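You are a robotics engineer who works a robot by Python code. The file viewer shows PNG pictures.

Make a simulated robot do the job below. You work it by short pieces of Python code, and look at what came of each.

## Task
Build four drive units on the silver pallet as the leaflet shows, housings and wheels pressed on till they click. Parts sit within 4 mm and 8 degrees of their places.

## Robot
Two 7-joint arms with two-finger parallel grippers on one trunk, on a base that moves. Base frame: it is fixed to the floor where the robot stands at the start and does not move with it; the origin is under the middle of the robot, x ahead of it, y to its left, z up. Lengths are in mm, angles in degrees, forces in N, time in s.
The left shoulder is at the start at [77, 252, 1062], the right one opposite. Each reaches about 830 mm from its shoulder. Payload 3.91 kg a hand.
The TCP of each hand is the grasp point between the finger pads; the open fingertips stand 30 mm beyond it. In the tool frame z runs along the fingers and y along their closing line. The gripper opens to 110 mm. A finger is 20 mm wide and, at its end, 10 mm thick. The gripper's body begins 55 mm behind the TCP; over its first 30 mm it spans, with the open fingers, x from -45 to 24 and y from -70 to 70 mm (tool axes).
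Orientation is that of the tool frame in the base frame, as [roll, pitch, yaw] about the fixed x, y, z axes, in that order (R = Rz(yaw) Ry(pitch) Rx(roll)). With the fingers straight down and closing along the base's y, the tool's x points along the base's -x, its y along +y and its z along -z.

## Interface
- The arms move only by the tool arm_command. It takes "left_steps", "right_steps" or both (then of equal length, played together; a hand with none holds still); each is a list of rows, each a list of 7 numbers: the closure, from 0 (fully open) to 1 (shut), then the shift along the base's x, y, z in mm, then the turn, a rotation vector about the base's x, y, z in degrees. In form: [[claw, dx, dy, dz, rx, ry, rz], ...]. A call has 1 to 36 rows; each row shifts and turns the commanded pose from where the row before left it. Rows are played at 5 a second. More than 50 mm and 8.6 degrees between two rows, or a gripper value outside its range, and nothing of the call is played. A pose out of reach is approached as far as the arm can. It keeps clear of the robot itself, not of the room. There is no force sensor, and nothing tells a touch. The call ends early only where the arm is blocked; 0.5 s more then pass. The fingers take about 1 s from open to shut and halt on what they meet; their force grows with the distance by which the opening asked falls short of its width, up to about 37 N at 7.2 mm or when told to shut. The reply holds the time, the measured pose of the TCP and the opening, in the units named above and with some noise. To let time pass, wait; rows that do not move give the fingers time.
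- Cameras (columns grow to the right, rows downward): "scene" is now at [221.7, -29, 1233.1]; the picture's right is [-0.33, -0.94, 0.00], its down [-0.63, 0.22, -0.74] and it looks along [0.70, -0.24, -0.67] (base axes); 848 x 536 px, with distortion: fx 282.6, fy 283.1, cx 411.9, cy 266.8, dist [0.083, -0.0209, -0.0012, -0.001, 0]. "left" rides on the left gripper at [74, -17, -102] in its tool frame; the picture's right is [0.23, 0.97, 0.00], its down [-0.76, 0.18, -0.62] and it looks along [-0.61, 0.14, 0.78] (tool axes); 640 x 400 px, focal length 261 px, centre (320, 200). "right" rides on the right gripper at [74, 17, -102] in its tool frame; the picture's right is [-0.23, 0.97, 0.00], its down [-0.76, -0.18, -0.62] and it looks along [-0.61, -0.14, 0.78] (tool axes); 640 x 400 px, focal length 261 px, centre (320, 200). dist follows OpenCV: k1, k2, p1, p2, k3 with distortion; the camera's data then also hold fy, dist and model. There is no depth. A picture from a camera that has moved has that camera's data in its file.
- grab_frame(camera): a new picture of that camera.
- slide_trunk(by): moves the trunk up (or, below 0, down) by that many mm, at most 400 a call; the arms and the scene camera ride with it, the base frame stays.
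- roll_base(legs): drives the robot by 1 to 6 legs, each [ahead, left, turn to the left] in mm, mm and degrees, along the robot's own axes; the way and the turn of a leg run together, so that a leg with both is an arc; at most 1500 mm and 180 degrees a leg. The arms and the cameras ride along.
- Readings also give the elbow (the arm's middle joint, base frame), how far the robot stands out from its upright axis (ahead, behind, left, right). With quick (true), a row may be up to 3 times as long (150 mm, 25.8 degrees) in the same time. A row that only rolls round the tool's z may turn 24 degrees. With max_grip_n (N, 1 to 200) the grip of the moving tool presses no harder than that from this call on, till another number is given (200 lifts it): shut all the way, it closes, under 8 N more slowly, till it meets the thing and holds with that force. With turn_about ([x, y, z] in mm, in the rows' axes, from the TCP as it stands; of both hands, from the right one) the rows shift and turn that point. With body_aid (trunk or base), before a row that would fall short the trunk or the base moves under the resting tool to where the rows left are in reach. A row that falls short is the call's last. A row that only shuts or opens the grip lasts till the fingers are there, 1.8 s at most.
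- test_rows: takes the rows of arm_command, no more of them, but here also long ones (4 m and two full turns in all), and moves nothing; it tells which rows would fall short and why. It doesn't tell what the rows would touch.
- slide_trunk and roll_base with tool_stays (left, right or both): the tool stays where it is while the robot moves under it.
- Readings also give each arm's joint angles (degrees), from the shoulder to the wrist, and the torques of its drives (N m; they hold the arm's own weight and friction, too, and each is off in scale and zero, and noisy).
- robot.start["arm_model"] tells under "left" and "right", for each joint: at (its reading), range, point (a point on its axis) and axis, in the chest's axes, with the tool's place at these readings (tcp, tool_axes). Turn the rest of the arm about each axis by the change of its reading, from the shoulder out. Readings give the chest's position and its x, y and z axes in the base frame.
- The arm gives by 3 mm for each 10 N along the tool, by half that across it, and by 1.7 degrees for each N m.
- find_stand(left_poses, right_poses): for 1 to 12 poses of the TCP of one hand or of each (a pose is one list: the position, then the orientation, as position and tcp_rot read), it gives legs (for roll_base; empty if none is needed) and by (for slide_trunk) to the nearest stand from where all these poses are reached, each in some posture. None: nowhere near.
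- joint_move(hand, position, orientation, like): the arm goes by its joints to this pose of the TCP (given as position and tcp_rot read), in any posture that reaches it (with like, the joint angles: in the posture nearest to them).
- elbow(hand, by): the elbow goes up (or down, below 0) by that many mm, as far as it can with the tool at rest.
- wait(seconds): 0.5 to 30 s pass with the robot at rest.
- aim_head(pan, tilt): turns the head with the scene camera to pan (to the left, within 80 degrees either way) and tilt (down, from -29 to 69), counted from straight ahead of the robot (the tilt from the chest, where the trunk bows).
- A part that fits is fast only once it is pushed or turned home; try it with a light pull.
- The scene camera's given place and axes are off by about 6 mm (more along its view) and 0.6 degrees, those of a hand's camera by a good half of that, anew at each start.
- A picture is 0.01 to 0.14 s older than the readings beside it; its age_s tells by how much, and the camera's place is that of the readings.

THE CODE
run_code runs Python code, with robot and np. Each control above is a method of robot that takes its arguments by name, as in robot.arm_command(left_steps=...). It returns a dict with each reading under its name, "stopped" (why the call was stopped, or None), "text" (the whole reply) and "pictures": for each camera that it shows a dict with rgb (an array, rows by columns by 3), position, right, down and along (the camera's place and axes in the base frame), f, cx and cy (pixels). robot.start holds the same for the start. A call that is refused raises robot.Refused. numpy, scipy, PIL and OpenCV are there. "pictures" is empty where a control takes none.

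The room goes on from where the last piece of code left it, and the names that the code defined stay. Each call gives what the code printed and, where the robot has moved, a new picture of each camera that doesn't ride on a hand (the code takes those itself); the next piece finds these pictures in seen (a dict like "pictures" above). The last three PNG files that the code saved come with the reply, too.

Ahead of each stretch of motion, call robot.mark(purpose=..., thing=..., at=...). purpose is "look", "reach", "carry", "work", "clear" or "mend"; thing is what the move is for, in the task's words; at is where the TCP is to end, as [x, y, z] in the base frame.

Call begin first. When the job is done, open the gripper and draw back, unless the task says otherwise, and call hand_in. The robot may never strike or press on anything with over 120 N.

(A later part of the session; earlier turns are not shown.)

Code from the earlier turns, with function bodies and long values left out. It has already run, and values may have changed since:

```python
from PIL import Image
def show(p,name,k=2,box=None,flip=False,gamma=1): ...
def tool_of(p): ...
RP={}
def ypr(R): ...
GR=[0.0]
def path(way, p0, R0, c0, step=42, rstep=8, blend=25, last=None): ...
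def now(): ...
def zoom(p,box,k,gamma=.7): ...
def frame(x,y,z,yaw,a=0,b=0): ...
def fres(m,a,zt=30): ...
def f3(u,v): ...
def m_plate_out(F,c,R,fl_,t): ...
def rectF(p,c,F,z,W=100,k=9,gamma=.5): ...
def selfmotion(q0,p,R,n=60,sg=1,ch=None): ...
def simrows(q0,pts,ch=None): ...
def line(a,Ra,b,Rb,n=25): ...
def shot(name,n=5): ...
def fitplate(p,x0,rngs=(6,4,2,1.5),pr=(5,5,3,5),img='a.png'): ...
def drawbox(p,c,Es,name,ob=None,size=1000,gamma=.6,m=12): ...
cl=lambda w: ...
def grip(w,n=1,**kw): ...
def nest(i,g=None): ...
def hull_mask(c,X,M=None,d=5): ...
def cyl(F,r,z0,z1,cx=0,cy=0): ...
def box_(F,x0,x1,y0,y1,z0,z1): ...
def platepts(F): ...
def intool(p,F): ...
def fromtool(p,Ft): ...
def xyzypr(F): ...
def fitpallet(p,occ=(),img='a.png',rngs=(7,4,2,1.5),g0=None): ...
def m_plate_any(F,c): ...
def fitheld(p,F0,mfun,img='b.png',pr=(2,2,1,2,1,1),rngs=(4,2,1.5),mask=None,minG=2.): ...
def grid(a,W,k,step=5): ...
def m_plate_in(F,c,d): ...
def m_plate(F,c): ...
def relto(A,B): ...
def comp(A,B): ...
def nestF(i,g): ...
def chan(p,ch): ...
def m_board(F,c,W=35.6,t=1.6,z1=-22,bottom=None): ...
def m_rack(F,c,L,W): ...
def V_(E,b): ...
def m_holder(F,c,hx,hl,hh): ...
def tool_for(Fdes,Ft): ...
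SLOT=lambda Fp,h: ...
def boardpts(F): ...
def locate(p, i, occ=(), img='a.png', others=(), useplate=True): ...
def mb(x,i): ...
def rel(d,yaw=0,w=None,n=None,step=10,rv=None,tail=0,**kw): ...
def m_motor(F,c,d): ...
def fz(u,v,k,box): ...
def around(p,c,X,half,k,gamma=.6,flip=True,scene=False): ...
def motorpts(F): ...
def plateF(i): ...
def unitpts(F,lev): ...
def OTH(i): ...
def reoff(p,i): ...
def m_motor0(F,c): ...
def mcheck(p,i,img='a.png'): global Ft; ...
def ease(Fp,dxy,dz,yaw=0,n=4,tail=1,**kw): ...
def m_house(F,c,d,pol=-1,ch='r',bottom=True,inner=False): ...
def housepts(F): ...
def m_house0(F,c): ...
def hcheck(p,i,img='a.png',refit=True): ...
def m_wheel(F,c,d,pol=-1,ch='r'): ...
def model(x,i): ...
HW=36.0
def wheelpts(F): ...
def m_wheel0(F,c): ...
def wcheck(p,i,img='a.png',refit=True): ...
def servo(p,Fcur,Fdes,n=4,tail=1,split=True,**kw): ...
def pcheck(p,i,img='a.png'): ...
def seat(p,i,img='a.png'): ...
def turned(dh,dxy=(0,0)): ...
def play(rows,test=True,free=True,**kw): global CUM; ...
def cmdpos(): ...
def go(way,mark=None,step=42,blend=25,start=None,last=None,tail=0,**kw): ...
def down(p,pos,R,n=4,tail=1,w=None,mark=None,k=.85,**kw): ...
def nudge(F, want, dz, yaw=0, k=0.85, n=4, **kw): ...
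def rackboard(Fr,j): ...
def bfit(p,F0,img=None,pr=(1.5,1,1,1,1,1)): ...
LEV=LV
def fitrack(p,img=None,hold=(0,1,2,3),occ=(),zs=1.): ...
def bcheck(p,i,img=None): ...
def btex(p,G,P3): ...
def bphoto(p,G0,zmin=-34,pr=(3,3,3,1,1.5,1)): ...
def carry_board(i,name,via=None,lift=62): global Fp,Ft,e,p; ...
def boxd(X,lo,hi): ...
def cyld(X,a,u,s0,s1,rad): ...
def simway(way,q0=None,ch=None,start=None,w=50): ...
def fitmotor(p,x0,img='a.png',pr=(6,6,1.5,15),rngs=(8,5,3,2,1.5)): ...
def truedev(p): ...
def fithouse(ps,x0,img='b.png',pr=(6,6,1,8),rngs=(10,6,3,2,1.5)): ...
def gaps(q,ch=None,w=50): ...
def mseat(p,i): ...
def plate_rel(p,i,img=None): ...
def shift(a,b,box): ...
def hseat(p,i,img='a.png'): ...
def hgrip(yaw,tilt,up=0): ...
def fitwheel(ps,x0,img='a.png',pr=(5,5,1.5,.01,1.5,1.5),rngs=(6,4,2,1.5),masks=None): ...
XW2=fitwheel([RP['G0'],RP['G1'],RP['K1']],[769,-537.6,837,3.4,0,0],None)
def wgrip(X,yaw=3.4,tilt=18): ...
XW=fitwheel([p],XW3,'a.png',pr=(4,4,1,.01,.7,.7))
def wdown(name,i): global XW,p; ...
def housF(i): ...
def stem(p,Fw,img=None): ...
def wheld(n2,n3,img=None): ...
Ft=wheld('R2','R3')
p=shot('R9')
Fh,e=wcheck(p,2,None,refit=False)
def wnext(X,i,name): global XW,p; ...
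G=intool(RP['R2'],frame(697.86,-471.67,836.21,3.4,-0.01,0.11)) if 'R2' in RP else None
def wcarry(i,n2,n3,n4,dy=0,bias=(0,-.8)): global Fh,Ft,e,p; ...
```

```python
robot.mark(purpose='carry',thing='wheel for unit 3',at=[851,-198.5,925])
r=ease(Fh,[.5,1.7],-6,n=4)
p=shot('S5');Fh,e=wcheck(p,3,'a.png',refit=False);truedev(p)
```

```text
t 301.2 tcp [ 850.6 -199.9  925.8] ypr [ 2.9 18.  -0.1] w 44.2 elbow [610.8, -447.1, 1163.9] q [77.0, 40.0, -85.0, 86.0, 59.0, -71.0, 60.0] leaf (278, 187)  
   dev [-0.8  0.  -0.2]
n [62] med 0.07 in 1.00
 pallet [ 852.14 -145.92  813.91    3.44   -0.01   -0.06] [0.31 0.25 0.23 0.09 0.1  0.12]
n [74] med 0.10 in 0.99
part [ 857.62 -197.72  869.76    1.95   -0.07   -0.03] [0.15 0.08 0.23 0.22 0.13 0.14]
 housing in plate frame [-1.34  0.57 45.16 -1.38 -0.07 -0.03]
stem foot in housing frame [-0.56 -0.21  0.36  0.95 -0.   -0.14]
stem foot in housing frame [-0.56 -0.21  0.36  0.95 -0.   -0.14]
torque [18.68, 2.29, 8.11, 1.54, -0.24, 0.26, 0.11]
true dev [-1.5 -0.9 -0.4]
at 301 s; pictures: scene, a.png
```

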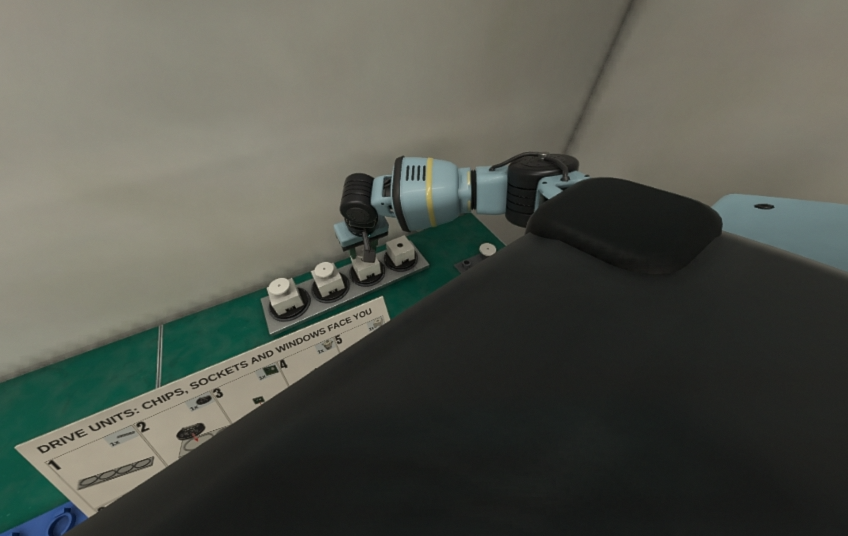

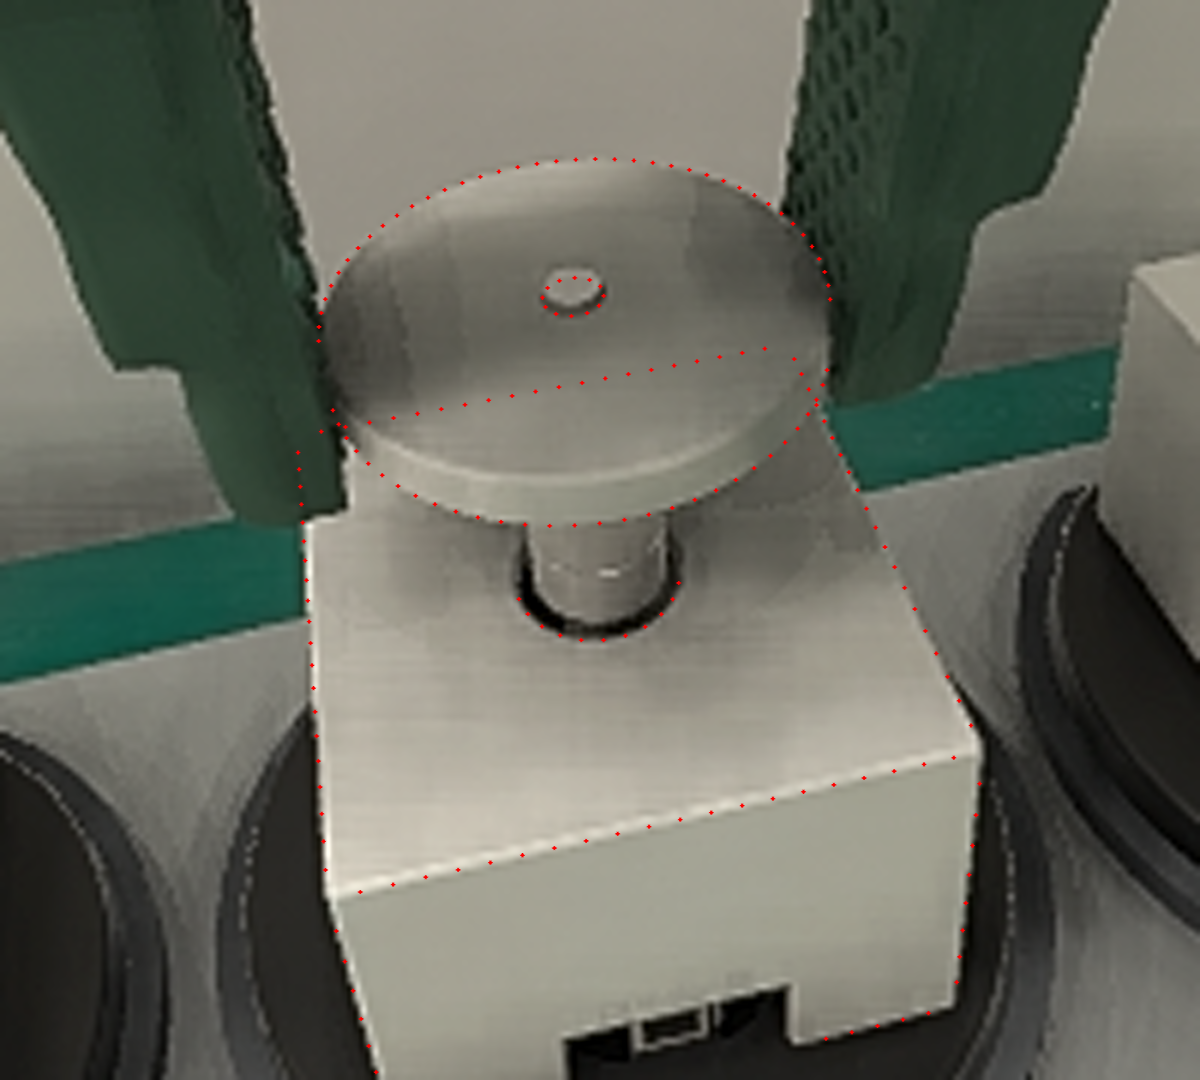

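```python
robot.mark(purpose='work',thing='wheel for unit 3',at=[851.5,-198.5,911])
r=ease(Fh,[.5,.1],-16,n=7)
p=shot('S6');Fh,e=wcheck(p,3,'a.png',refit=False);truedev(p)
print(shift('S5','S6',(296,130,350,190)))
```

```text
t 302.9 tcp [ 850.8 -199.2  910.4] ypr [ 2.9 18.  -0.3] w 44.2 elbow [604.4, -443.4, 1154.5] q [75.0, 39.0, -85.0, 85.0, 58.0, -70.0, 59.0] leaf (275, 183)  
   dev [0.3 0.3 1.1]
n [64] med 0.07 in 1.00
 pallet [ 853.28 -146.68  813.61    3.43    0.02   -0.08] [0.26 0.21 0.22 0.08 0.1  0.12]
n [66] med 0.13 in 1.00
part [ 858.73 -198.5   869.33    2.02   -0.11   -0.02] [0.15 0.1  0.21 0.25 0.13 0.14]
 housing in plate frame [-1.35  0.55 45.01 -1.29 -0.11 -0.02]
stem foot in housing frame [  0.18   0.87 -13.71   0.89  -0.11  -0.21]
stem foot in housing frame [  0.18   0.87 -13.71   0.89  -0.11  -0.21]
torque [16.8, 1.03, 6.73, 1.21, 0.05, 0.26, 0.14]
true dev [-1.5  0.1  1.2]
[-0.1   0.06]
at 303 s; pictures: scene, a.png
```

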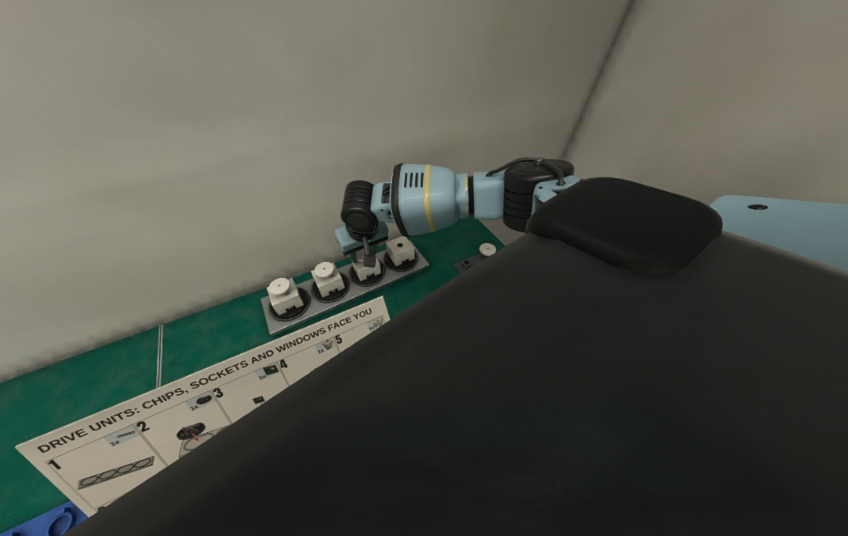

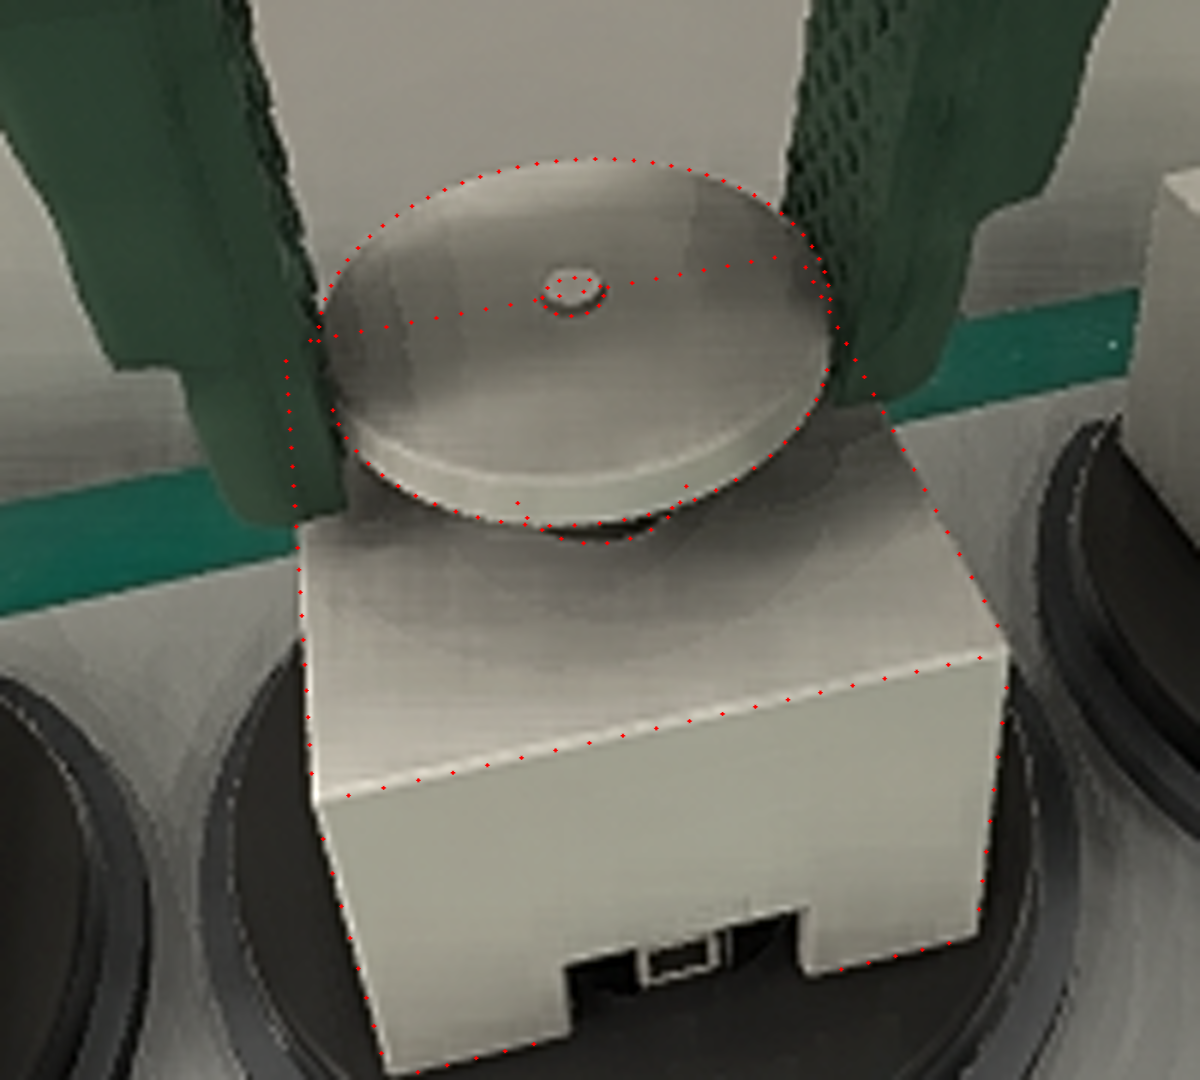

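```python
robot.mark(purpose='work',thing='wheel for unit 3',at=[851.5,-199,909])
r=ease(Fh,[0,-.6],-13,n=5,tail=2)
p=shot('S7');Fh,e=wcheck(p,3,'a.png',refit=False);truedev(p)
print(shift('S5','S7',(296,130,350,190)))
```

```text
t 304.4 tcp [ 851.2 -198.9  909.9] ypr [ 2.9 18.8 -0.2] w 44.2 elbow [608.0, -441.0, 1156.5] q [75.0, 39.0, -85.0, 84.0, 57.0, -70.0, 60.0] leaf (273, 180)  
   dev [-0.6  1.6 12.8]
n [65] med 0.09 in 1.00
 pallet [ 851.99 -146.02  814.17    3.33   -0.02   -0.1 ] [0.26 0.21 0.21 0.08 0.1  0.12]
n [66] med 0.10 in 1.00
part [ 857.44 -197.77  869.9     1.87   -0.08   -0.01] [0.15 0.1  0.21 0.24 0.13 0.14]
 housing in plate frame [-1.26  0.62 45.03 -1.35 -0.08 -0.01]
stem foot in housing frame [  1.26   1.05 -14.09   0.94  -0.87  -0.22]
stem foot in housing frame [  1.26   1.05 -14.09   0.94  -0.87  -0.22]
torque [3.68, 0.28, -0.65, 0.29, 1.57, 0.2, 0.19]
true dev [-1.2  0.7 12.3]
[-0.06  0.61]
at 304 s; pictures: scene, a.png
```

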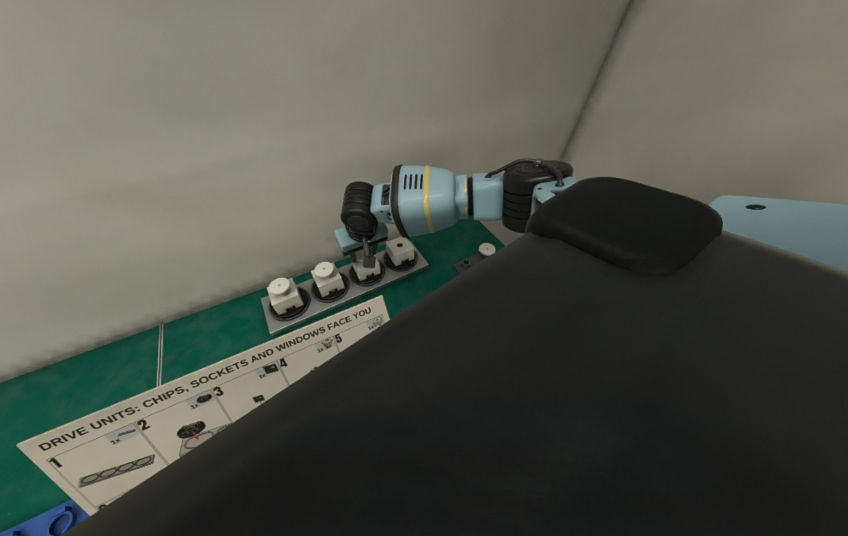

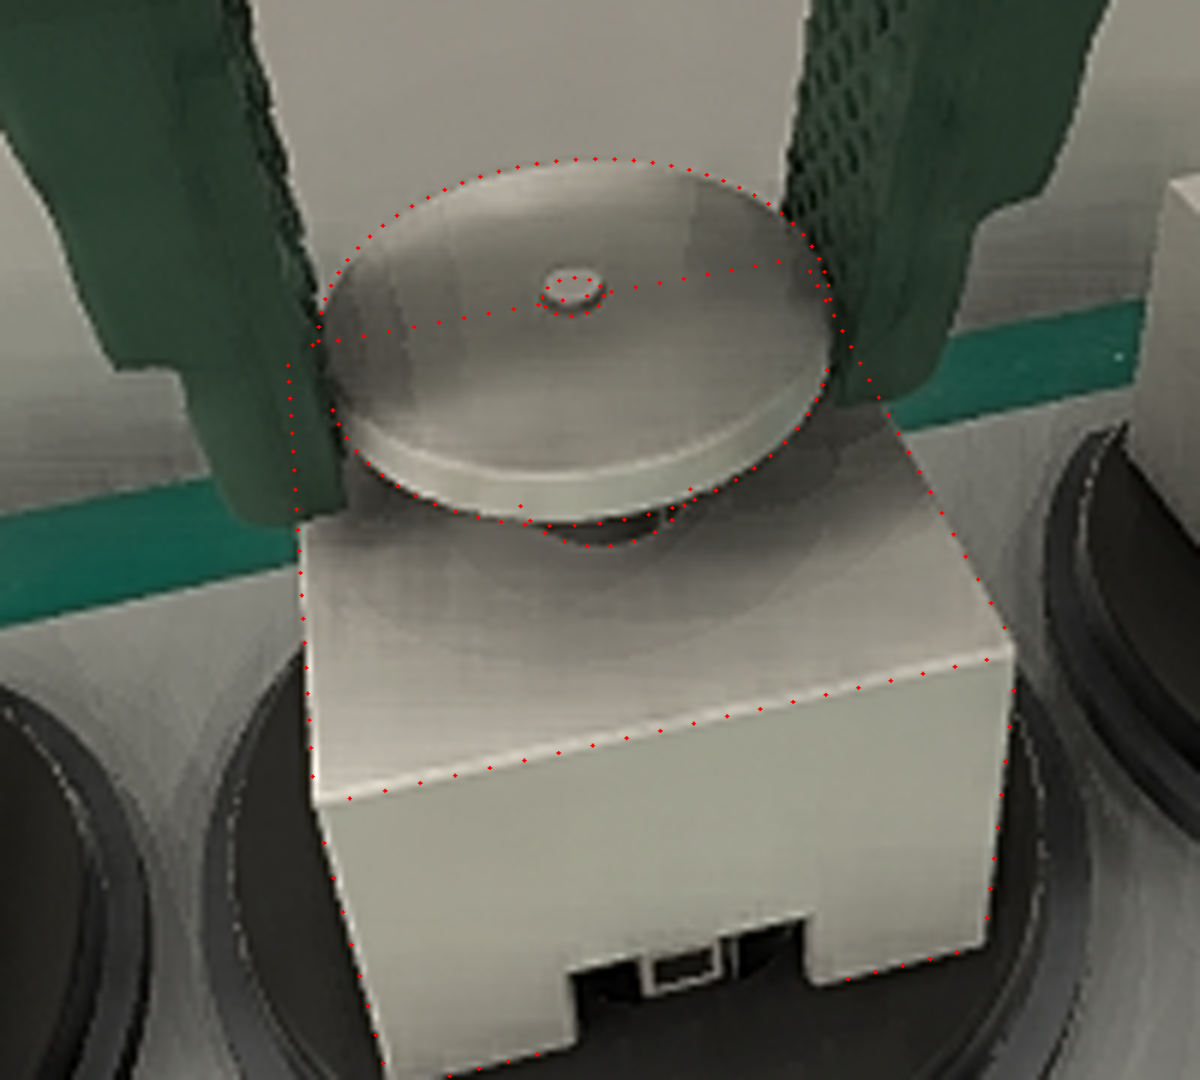

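```python
robot.mark(purpose='work',thing='wheel for unit 3',at=[851.5,-199,913])
r=rel([0,0,16],n=4,tail=1,free=False)
p=shot('S8');Fh,e=wcheck(p,3,None,refit=False);truedev(p)
print('wheel',shift('S6','S8',(296,130,350,190)),'socket',shift('S6','S8',(298,63,316,75)),'housing edge',shift('S6','S8',(255,90,300,125)))
a=np.hstack([zoom(RP[n],(270,45,345,105),7)[::-1,::-1] for n in('S6','S8')]);Image.fromarray(a).save('a.png')
```

```text
t 306.3 tcp [ 850.7 -199.   912.1] ypr [ 2.9 18.1 -0.2] w 44.2 elbow [604.9, -443.2, 1153.9] q [75.0, 39.0, -84.0, 85.0, 57.0, -70.0, 59.0] leaf (276, 183)  
   dev [-0.9 -0.9 -0.5]
n [58] med 0.07 in 1.00
 pallet [ 852.12 -147.08  813.95    3.41    0.03   -0.08] [0.27 0.23 0.23 0.08 0.1  0.12]
n [68] med 0.10 in 0.99
part [ 857.27 -199.43  869.74    1.58   -0.08   -0.03] [0.15 0.09 0.21 0.24 0.13 0.14]
 housing in plate frame [-1.67  0.04 45.1  -1.71 -0.08 -0.03]
stem foot in housing frame [  0.47   0.25 -11.29   1.34  -0.12  -0.14]
stem foot in housing frame [  0.47   0.25 -11.29   1.34  -0.12  -0.14]
torque [18.46, 1.53, 7.98, 1.57, -0.22, 0.37, 0.12]
true dev [-1.6 -0.8 -0.7]
wheel [0.2  0.49] socket [-0.43 -1.35] housing edge [ 1.63 -4.06]
at 306 s; pictures: scene, a.png
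```

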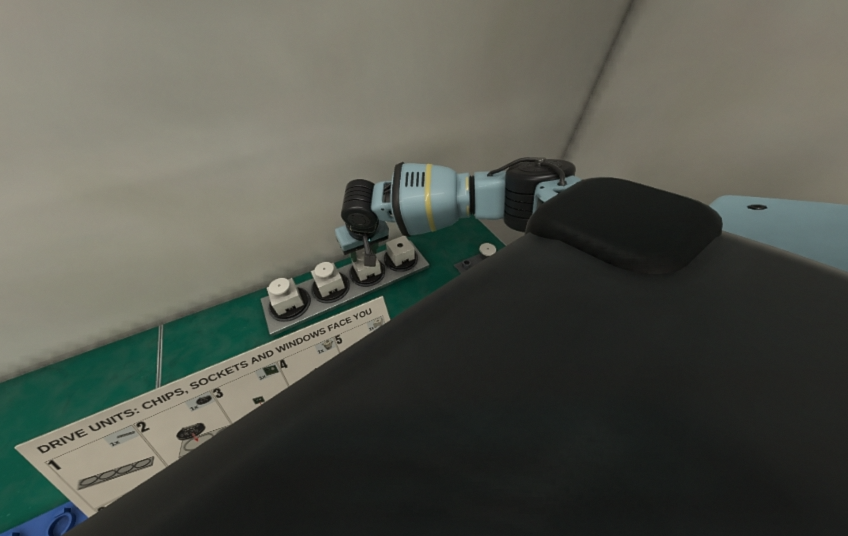

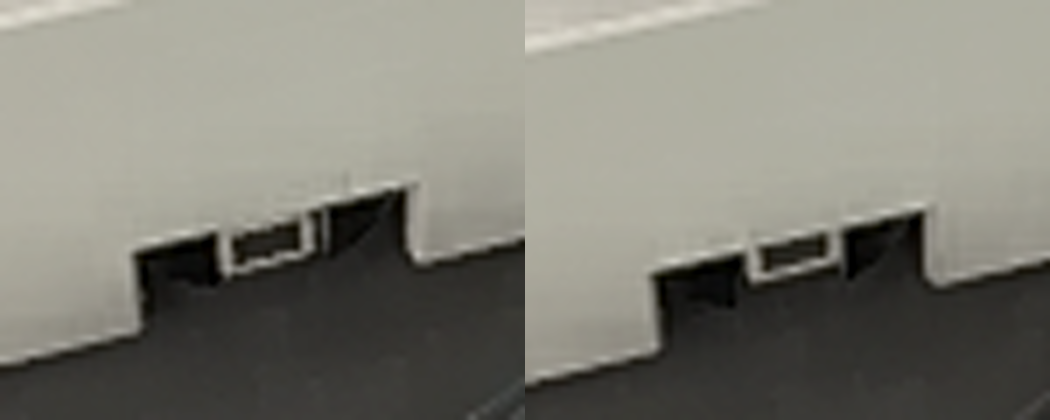

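```python
for a_,b_ in(('R6','R7'),('R7','R8'),('R8','R9'),('S6','S7'),('S7','S8')):
    bx=(299,63,314,71) if a_[0]=='R' else (300,64,314,72)
    print(a_,b_,'wheel near rim',shift(a_,b_,(296,126,350,145)),'knob',shift(a_,b_,(316,174,334,189)),'socket',shift(a_,b_,bx),'window L',shift(a_,b_,(321,54,332,72)),'window R',shift(a_,b_,(278,62,292,82)))
a=np.vstack([np.hstack([zoom(RP[n],(278,50,334,84),8)[::-1,::-1] for n in ns]) for ns in(('R6','R7','R8'),('S6','S7','S8'))]);Image.fromarray(a).save('a.png')
```

```text
R6 R7 wheel near rim [0.34 0.45] knob [0.01 0.16] socket [-0.88  0.24] window L [-0.63  0.45] window R [-1.11  0.45]
R7 R8 wheel near rim [-0.44 -0.19] knob [-0.01 -0.06] socket [0.2  0.58] window L [-0.1  -2.02] window R [ 0.64 -2.22]
R8 R9 wheel near rim [0.   0.01] knob [-0.   -0.01] socket [-0.09  0.12] window L [0.61 2.57] window R [0.31 3.  ]
S6 S7 wheel near rim [0.33 0.69] knob [0.03 0.15] socket [-0.58 -1.6 ] window L [-0.9  -1.47] window R [-1.12 -1.47]
S7 S8 wheel near rim [-0.39 -0.23] knob [ 0.04 -0.03] socket [0.24 0.36] window L [ 1.8  -1.43] window R [ 2.2  -1.83]
at 306 s; pictures: a.png
```

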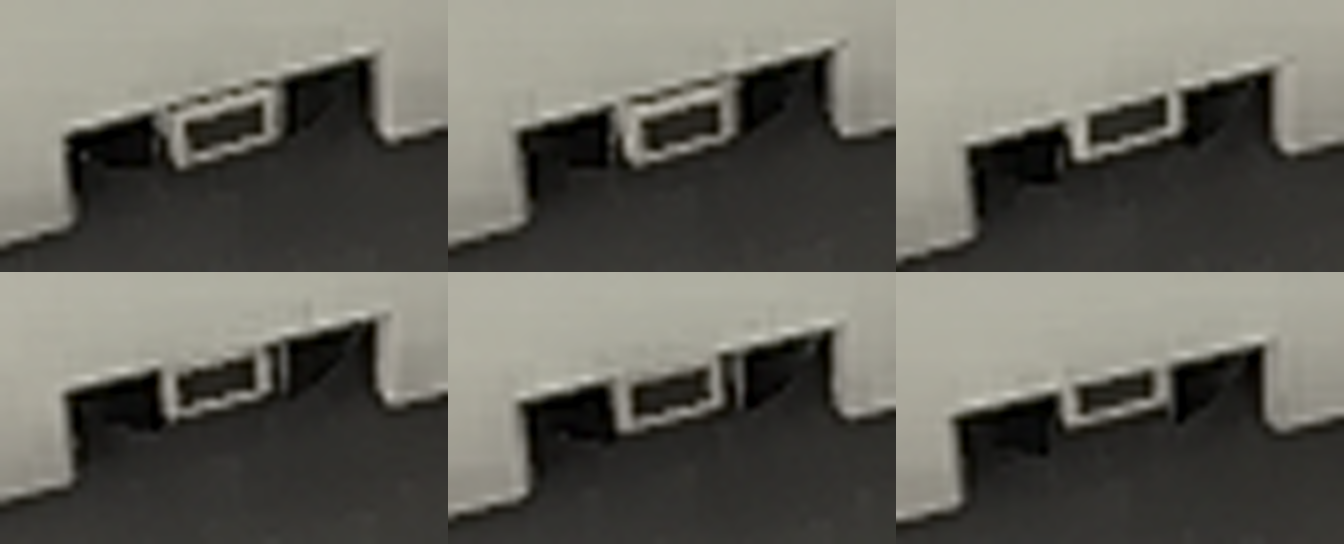

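```python
robot.mark(purpose='work',thing='wheel for unit 3',at=[851,-199,909])
r=rel([-.4,0,-5],n=2,tail=1,free=False)
p=shot('S9');Fh,e=wcheck(p,3,None,refit=False);truedev(p)
a_,b_='S8','S9';print('socket',shift(a_,b_,(300,64,314,71)),'window L',shift(a_,b_,(321,54,332,72)),'window R',shift(a_,b_,(278,62,292,82)))
a=np.hstack([zoom(RP[n],(278,50,334,84),8)[::-1,::-1] for n in('S6','S8','S9')]);Image.fromarray(a).save('a.png')
```

```text
t 307.0 tcp [ 849.7 -201.   910.4] ypr [ 2.9 18.2 -0.2] w 44.2 elbow [607.4, -440.1, 1153.1] q [75.0, 39.0, -84.0, 85.0, 57.0, -70.0, 59.0] leaf (275, 182)  
   dev [-0.2 -0.8  2.1]
n [56] med 0.08 in 1.00
 pallet [ 852.83 -146.71  814.08    3.44    0.06   -0.1 ] [0.27 0.23 0.23 0.08 0.1  0.13]
n [65] med 0.09 in 1.00
part [ 858.   -199.15  869.84    1.57   -0.05   -0.02] [0.15 0.1  0.22 0.25 0.13 0.14]
 housing in plate frame [-1.68 -0.05 45.06 -1.75 -0.05 -0.02]
stem foot in housing frame [  0.05   0.18 -13.81   1.41  -0.15  -0.05]
stem foot in housing frame [  0.05   0.18 -13.81   1.41  -0.15  -0.05]
torque [15.58, 1.36, 5.92, 1.02, 0.02, 0.23, 0.14]
true dev [-1.6 -1.   1.7]
socket [0.02 0.12] window L [0.58 3.12] window R [0.27 3.06]
at 307 s; pictures: scene, a.png
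```

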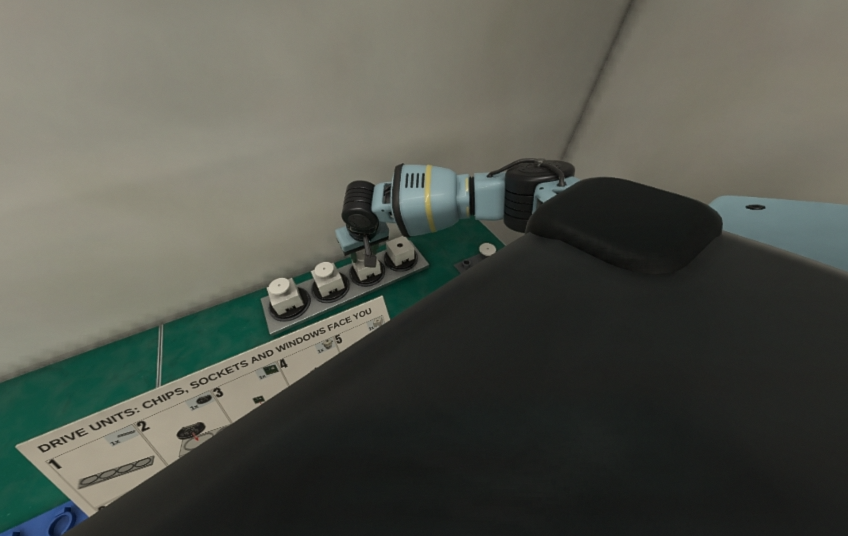

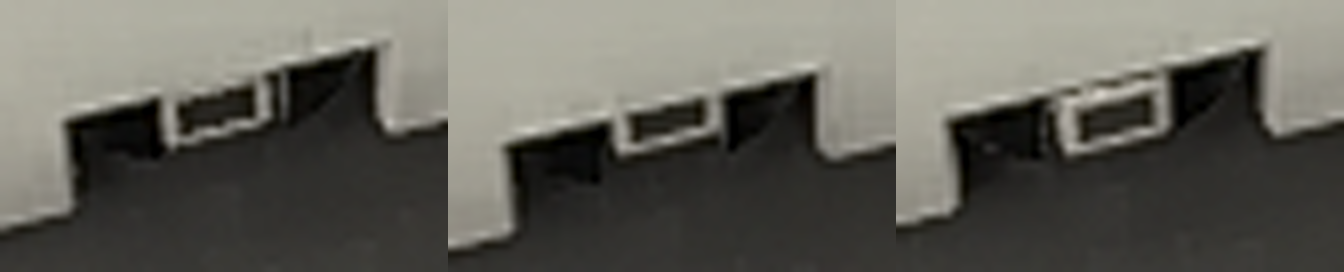

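```python
LEV[3]=4
tg,Rg=wgrip(XW2);t0=cmdpos()
simway([(np.r_[t0[:2],955],None),(np.r_[t0[:2]+[-25,-70],957],Rg),(tg+[8,25,62],Rg),(tg+[0,0,27],Rg),(tg,Rg)],w=57)
def wnext(X,i,name):
    global p,XW
    t0=cmdpos();R0=now()[1]
    robot.mark(purpose='clear',thing='wheel of unit %d'%(i-1),at=[float(t0[0]),float(t0[1]),950.])
    r=play([[cl(57),0,0,0,0,0,0]],test=False)
    tg,Rg=wgrip(X)
    way=[(np.r_[t0[:2]+[-3,0],955],R0,cl(57)),(np.r_[t0[:2]+[-25,-70],955],Rg,cl(56)),(tg+[8,25,60],Rg,cl(56)),(tg+[1,0,26],Rg,cl(56))]
    r=go(way,mark=('reach','wheel for unit %d'%i),blend=16,last=.3,tail=1)
    p=shot(name);XW=fitwheel([p],X,'a.png',pr=(4,4,1.5,.01,1,1));show(p,'b.png',1.5,None,True,.8);truedev(p)
wnext(XW2,4,'T1')
```

```text
[ 851.14 -198.17  955.  ] q [ 78  40 -83  88  60 -75  59] err 0 marg 40 elb [ 610. -447. 1173.] {}
[ 826.14 -268.17  957.  ] q [ 77  52 -82  98  61 -73  56] err 0 marg 40 elb [ 576. -509. 1182.] {}
[ 770.14 -514.49  916.16] q [ 67  82 -84  96  74 -50  28] err 0 marg 42 elb [ 448. -617. 1223.] {}
[ 762.14 -539.49  881.16] q [ 64  82 -87  91  76 -43  24] err 0 marg 48 elb [ 447. -616. 1217.] {}
[ 762.14 -539.49  854.16] q [ 62  79 -88  88  75 -40  24] err 0 marg 53 elb [ 456. -611. 1206.] {}
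t 307.8 tcp [ 850.6 -200.9  906.2] ypr [ 2.8 17.8  0.1] w 56.8 elbow [606.9, -441.8, 1151.1] q [75.0, 39.0, -84.0, 84.0, 58.0, -70.0, 59.0] leaf (273, 183)  
   dev [-0.9 -0.3 -0.5]
t 311.1 tcp [ 760.8 -541.5  880.2] ypr [ 3.5 18.1 -0.3] w 56.8 elbow [444.6, -616.7, 1215.1] q [62.0, 82.0, -85.0, 92.0, 75.0, -44.0, 24.0] leaf (364, 391)  
   dev [-1.   0.3 -1.2]
n [78] med 0.07 in 1.00
wheel [ 770.59 -537.71  837.41    3.4     0.29    0.11] [0.34 0.08 0.37 0.01 0.4  0.4 ]
true dev [-2.5  0.1 -1.6]
at 311 s; pictures: scene, a.png, b.png
```

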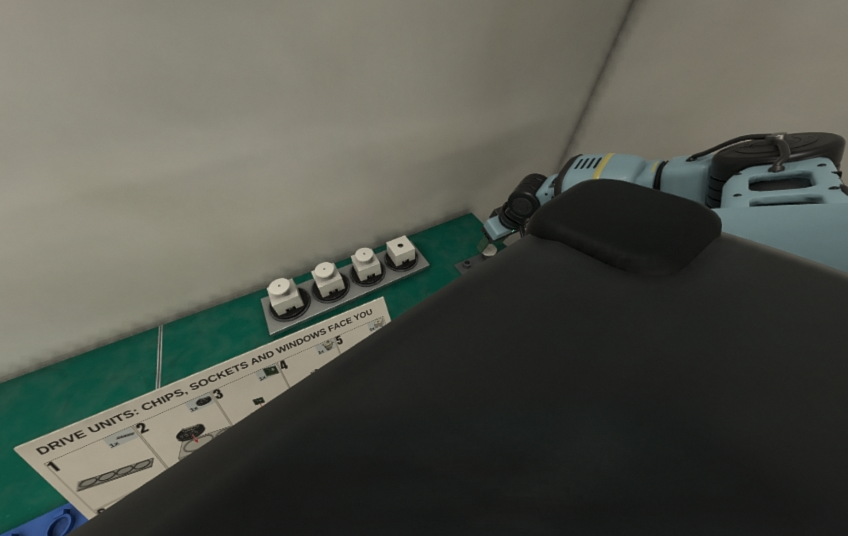

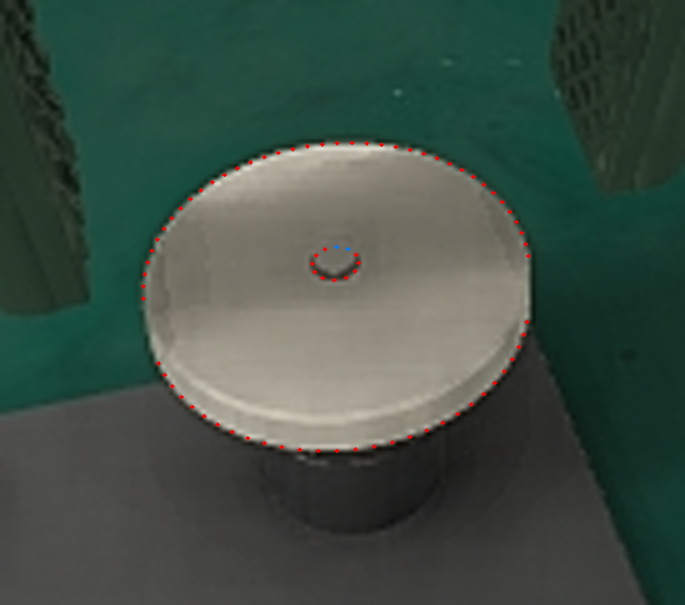

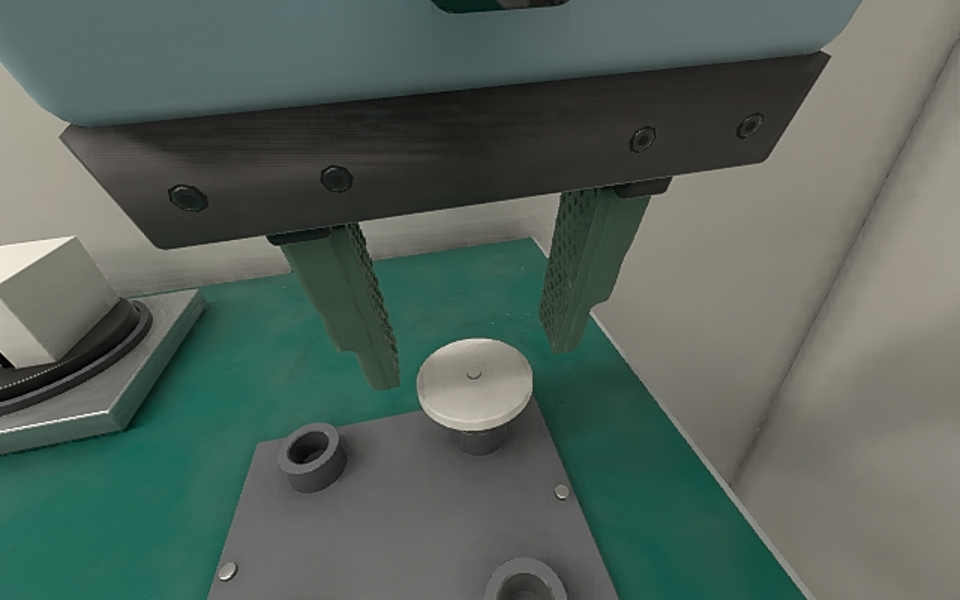

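```python
wdown('T2',4);truedev(p)
```

```text
t 312.3 tcp [ 764.5 -540.7  855.8] ypr [ 3.5 17.8 -0.1] w 56.8 elbow [455.8, -611.7, 1205.6] q [61.0, 80.0, -86.0, 88.0, 75.0, -41.0, 24.0] leaf (364, 392)  
   dev [-1.2 -0.5 -1.6]
n [75] med 0.07 in 0.97
wheel [ 768.22 -539.08  835.97    3.4     0.52    0.12] [0.35 0.07 0.32 0.01 0.33 0.31]
[   0.69   -0.66   19.41 -179.76  -18.19 -179.88] rim centre in tool [ 1.44 -0.65 21.69]
true dev [-2.6 -0.7 -2. ]
at 312 s; pictures: scene, a.png
```

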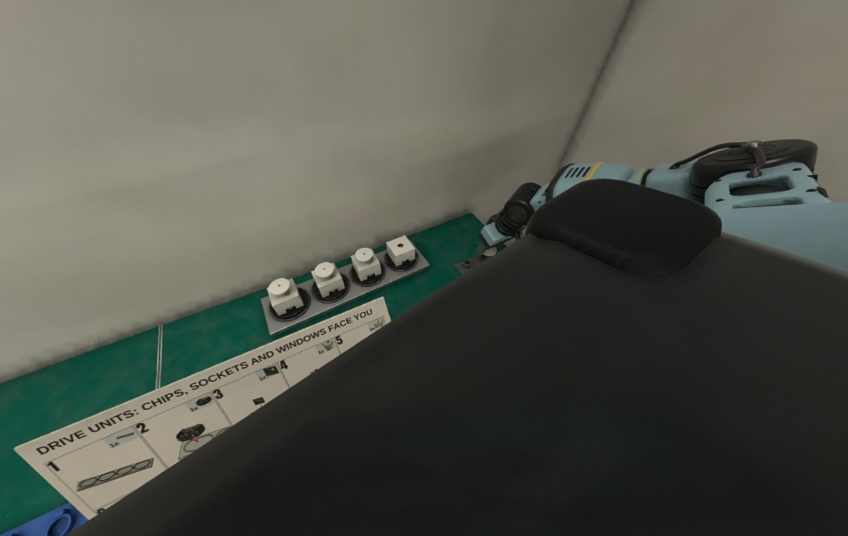

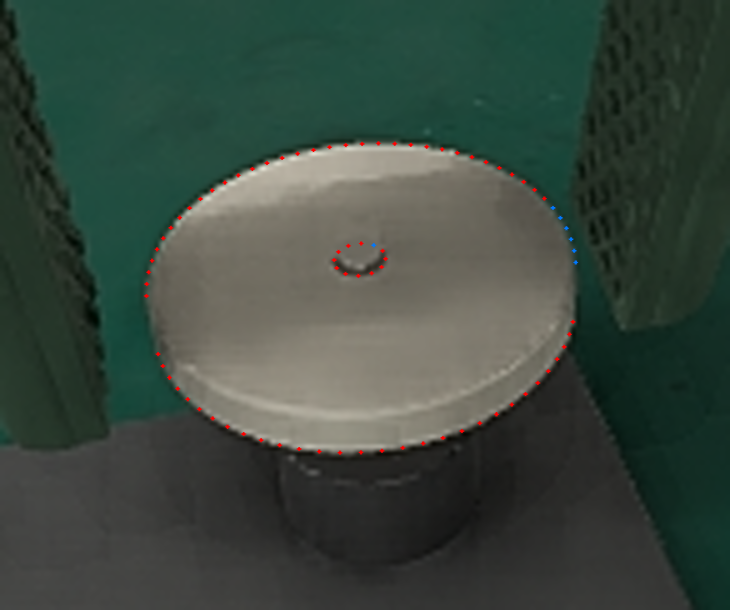

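```python
wcarry(4,'T2','T3','T4',dy=-.3,bias=(.3,0))
y=stem(p,fromtool(p,Ft),'b.png')
```

```text
t 313.1 tcp [ 764.5 -540.7  855.8] ypr [ 3.5 17.8 -0.1] w 44.6 elbow [455.8, -611.7, 1205.6] q [61.0, 80.0, -86.0, 88.0, 75.0, -41.0, 24.0] leaf (364, 392)  
   dev [-1.2 -0.1 -1.6]
n [59] med 0.06 in 0.95
wheel [ 768.77 -538.53  836.22    3.41    0.31   -0.09] [0.38 0.1  0.34 0.01 0.31 0.34]
in tool [   0.07   -0.24   19.36 -179.76  -17.97  179.91]
[ 857.68 -303.48  930.67] [ 3.61 17.97  0.01]
t 316.0 tcp [ 857.4 -306.   927.2] ypr [ 3.5 18.3  0.2] w 44.6 elbow [575.3, -511.6, 1174.1] q [75.0, 53.0, -83.0, 88.0, 63.0, -66.0, 48.0] leaf (323, 248)  
   dev [ 0.5 -1.  -3.5]
in-hand shift [-0.44 -0.1 ]
n [46] med 0.08 in 1.00
 pallet [ 852.27 -147.29  813.09    3.32    0.06   -0.03] [0.49 0.34 0.29 0.15 0.14 0.14]
n [89] med 0.11 in 0.99
part [ 864.15 -304.72  868.78    3.23   -0.08   -0.01] [0.15 0.07 0.22 0.2  0.13 0.14]
 housing in plate frame [-0.26  0.06 44.98 -0.24 -0.08 -0.01]
stem foot in housing frame [ 0.1   0.33  3.85  0.09 -0.23  0.1 ]
stem foot in housing frame [ 0.1   0.33  3.85  0.09 -0.23  0.1 ]
torque [16.69, 3.11, 8.25, 0.78, -0.18, 0.42, 0.05]
true dev [-0.4 -0.7 -2.9]
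n [26] med 0.11 in 1.00
stem y,len,R [-0.04 35.05  6.88] [0.11 0.23 0.12]
at 316 s; pictures: scene, a.png, b.png
```

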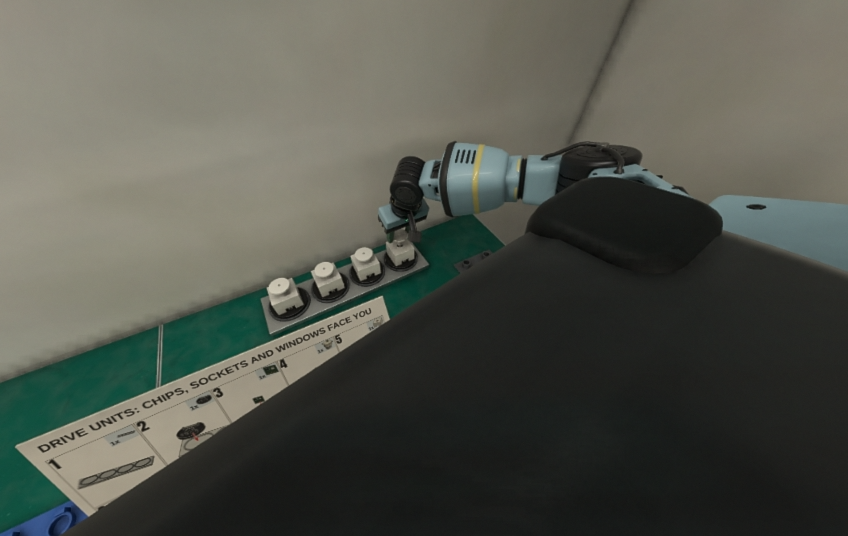

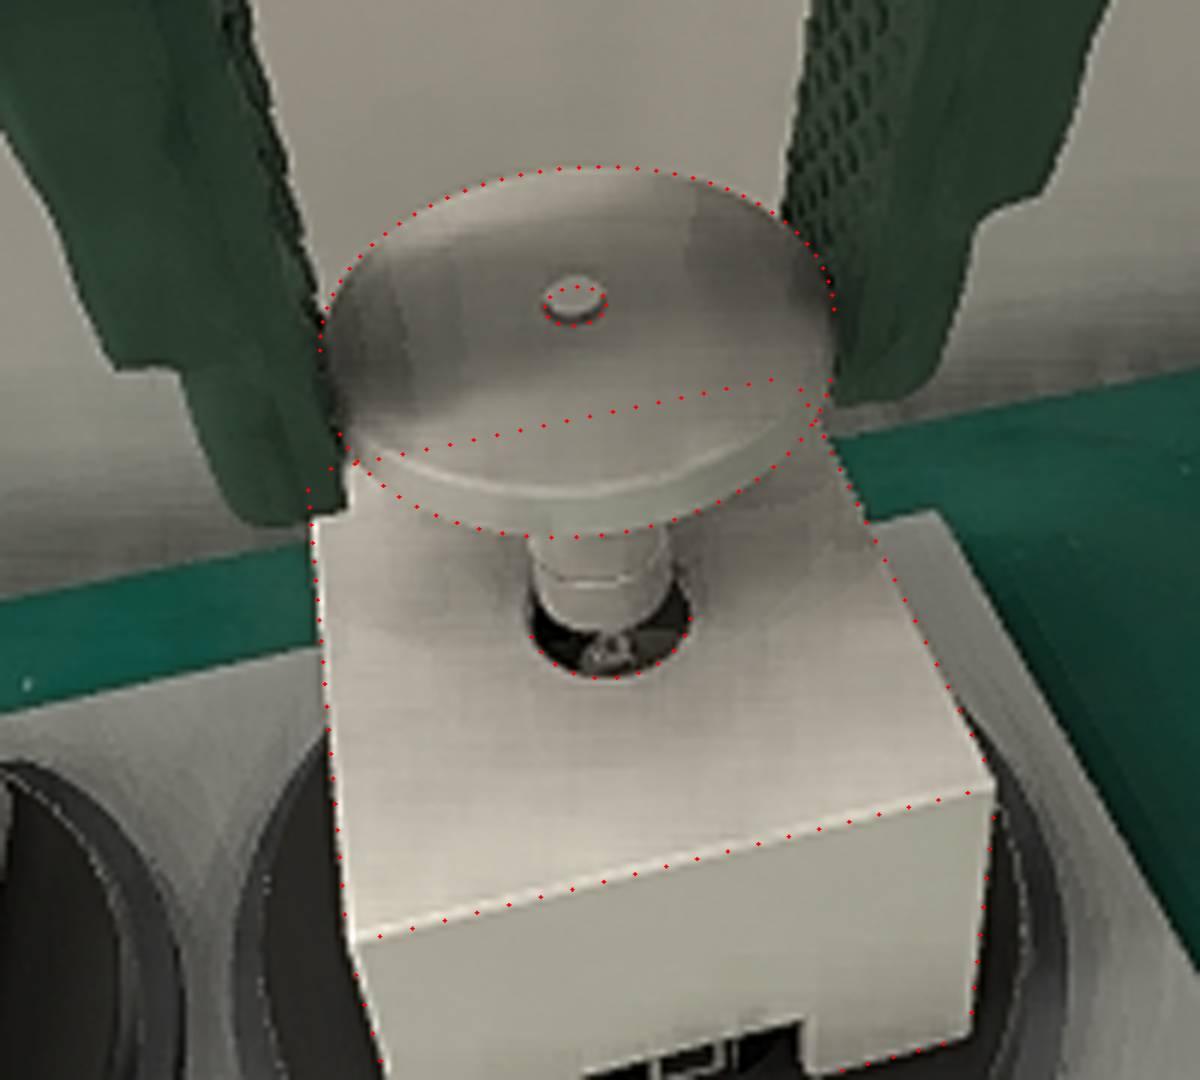

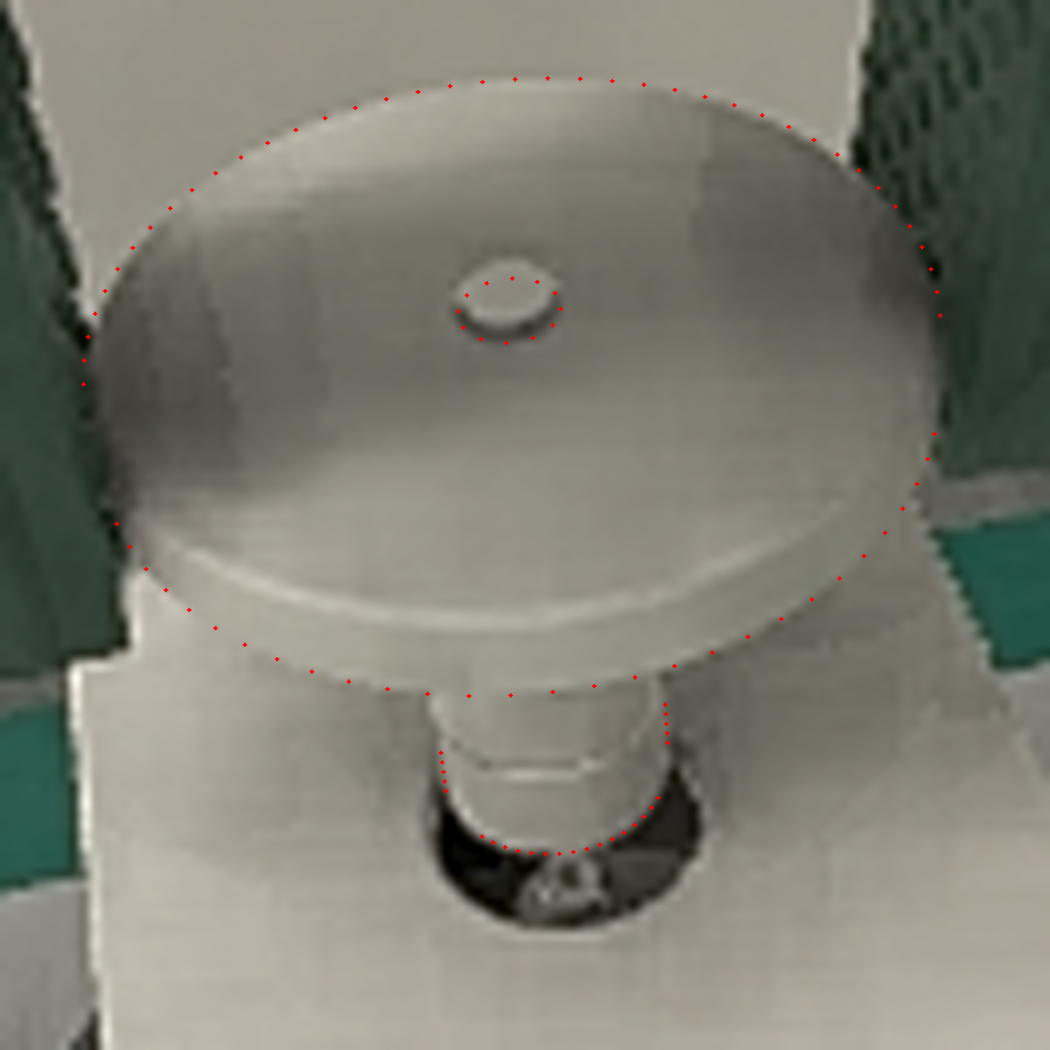

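```python
robot.mark(purpose='carry',thing='wheel for unit 4',at=[857.7,-304,921])
r=ease(Fh,[0.1,-.5],-9,n=4)
p=shot('T5');Fh,e=wcheck(p,4,'a.png',refit=False);truedev(p)
```

```text
t 317.2 tcp [ 856.8 -305.3  918.7] ypr [ 3.5 18.3  0.3] w 44.6 elbow [575.7, -505.2, 1172.0] q [74.0, 52.0, -83.0, 87.0, 63.0, -65.0, 48.0] leaf (322, 247)  
   dev [ 1.6  1.1 -1.5]
n [52] med 0.10 in 1.00
 pallet [ 853.29 -146.07  815.19    3.35    0.07   -0.03] [0.47 0.3  0.24 0.13 0.13 0.14]
n [72] med 0.11 in 0.99
part [ 865.01 -303.56  870.84    3.19   -0.1    -0.01] [0.15 0.08 0.22 0.22 0.13 0.14]
 housing in plate frame [-0.5   0.01 44.95 -0.31 -0.1  -0.01]
stem foot in housing frame [ 0.57  0.84 -5.01  0.11 -0.22  0.15]
stem foot in housing frame [ 0.57  0.84 -5.01  0.11 -0.22  0.15]
torque [16.45, 3.79, 8.2, 0.73, -0.13, 0.41, 0.04]
true dev [-0.3  0.3 -3. ]
at 317 s; pictures: scene, a.png
```

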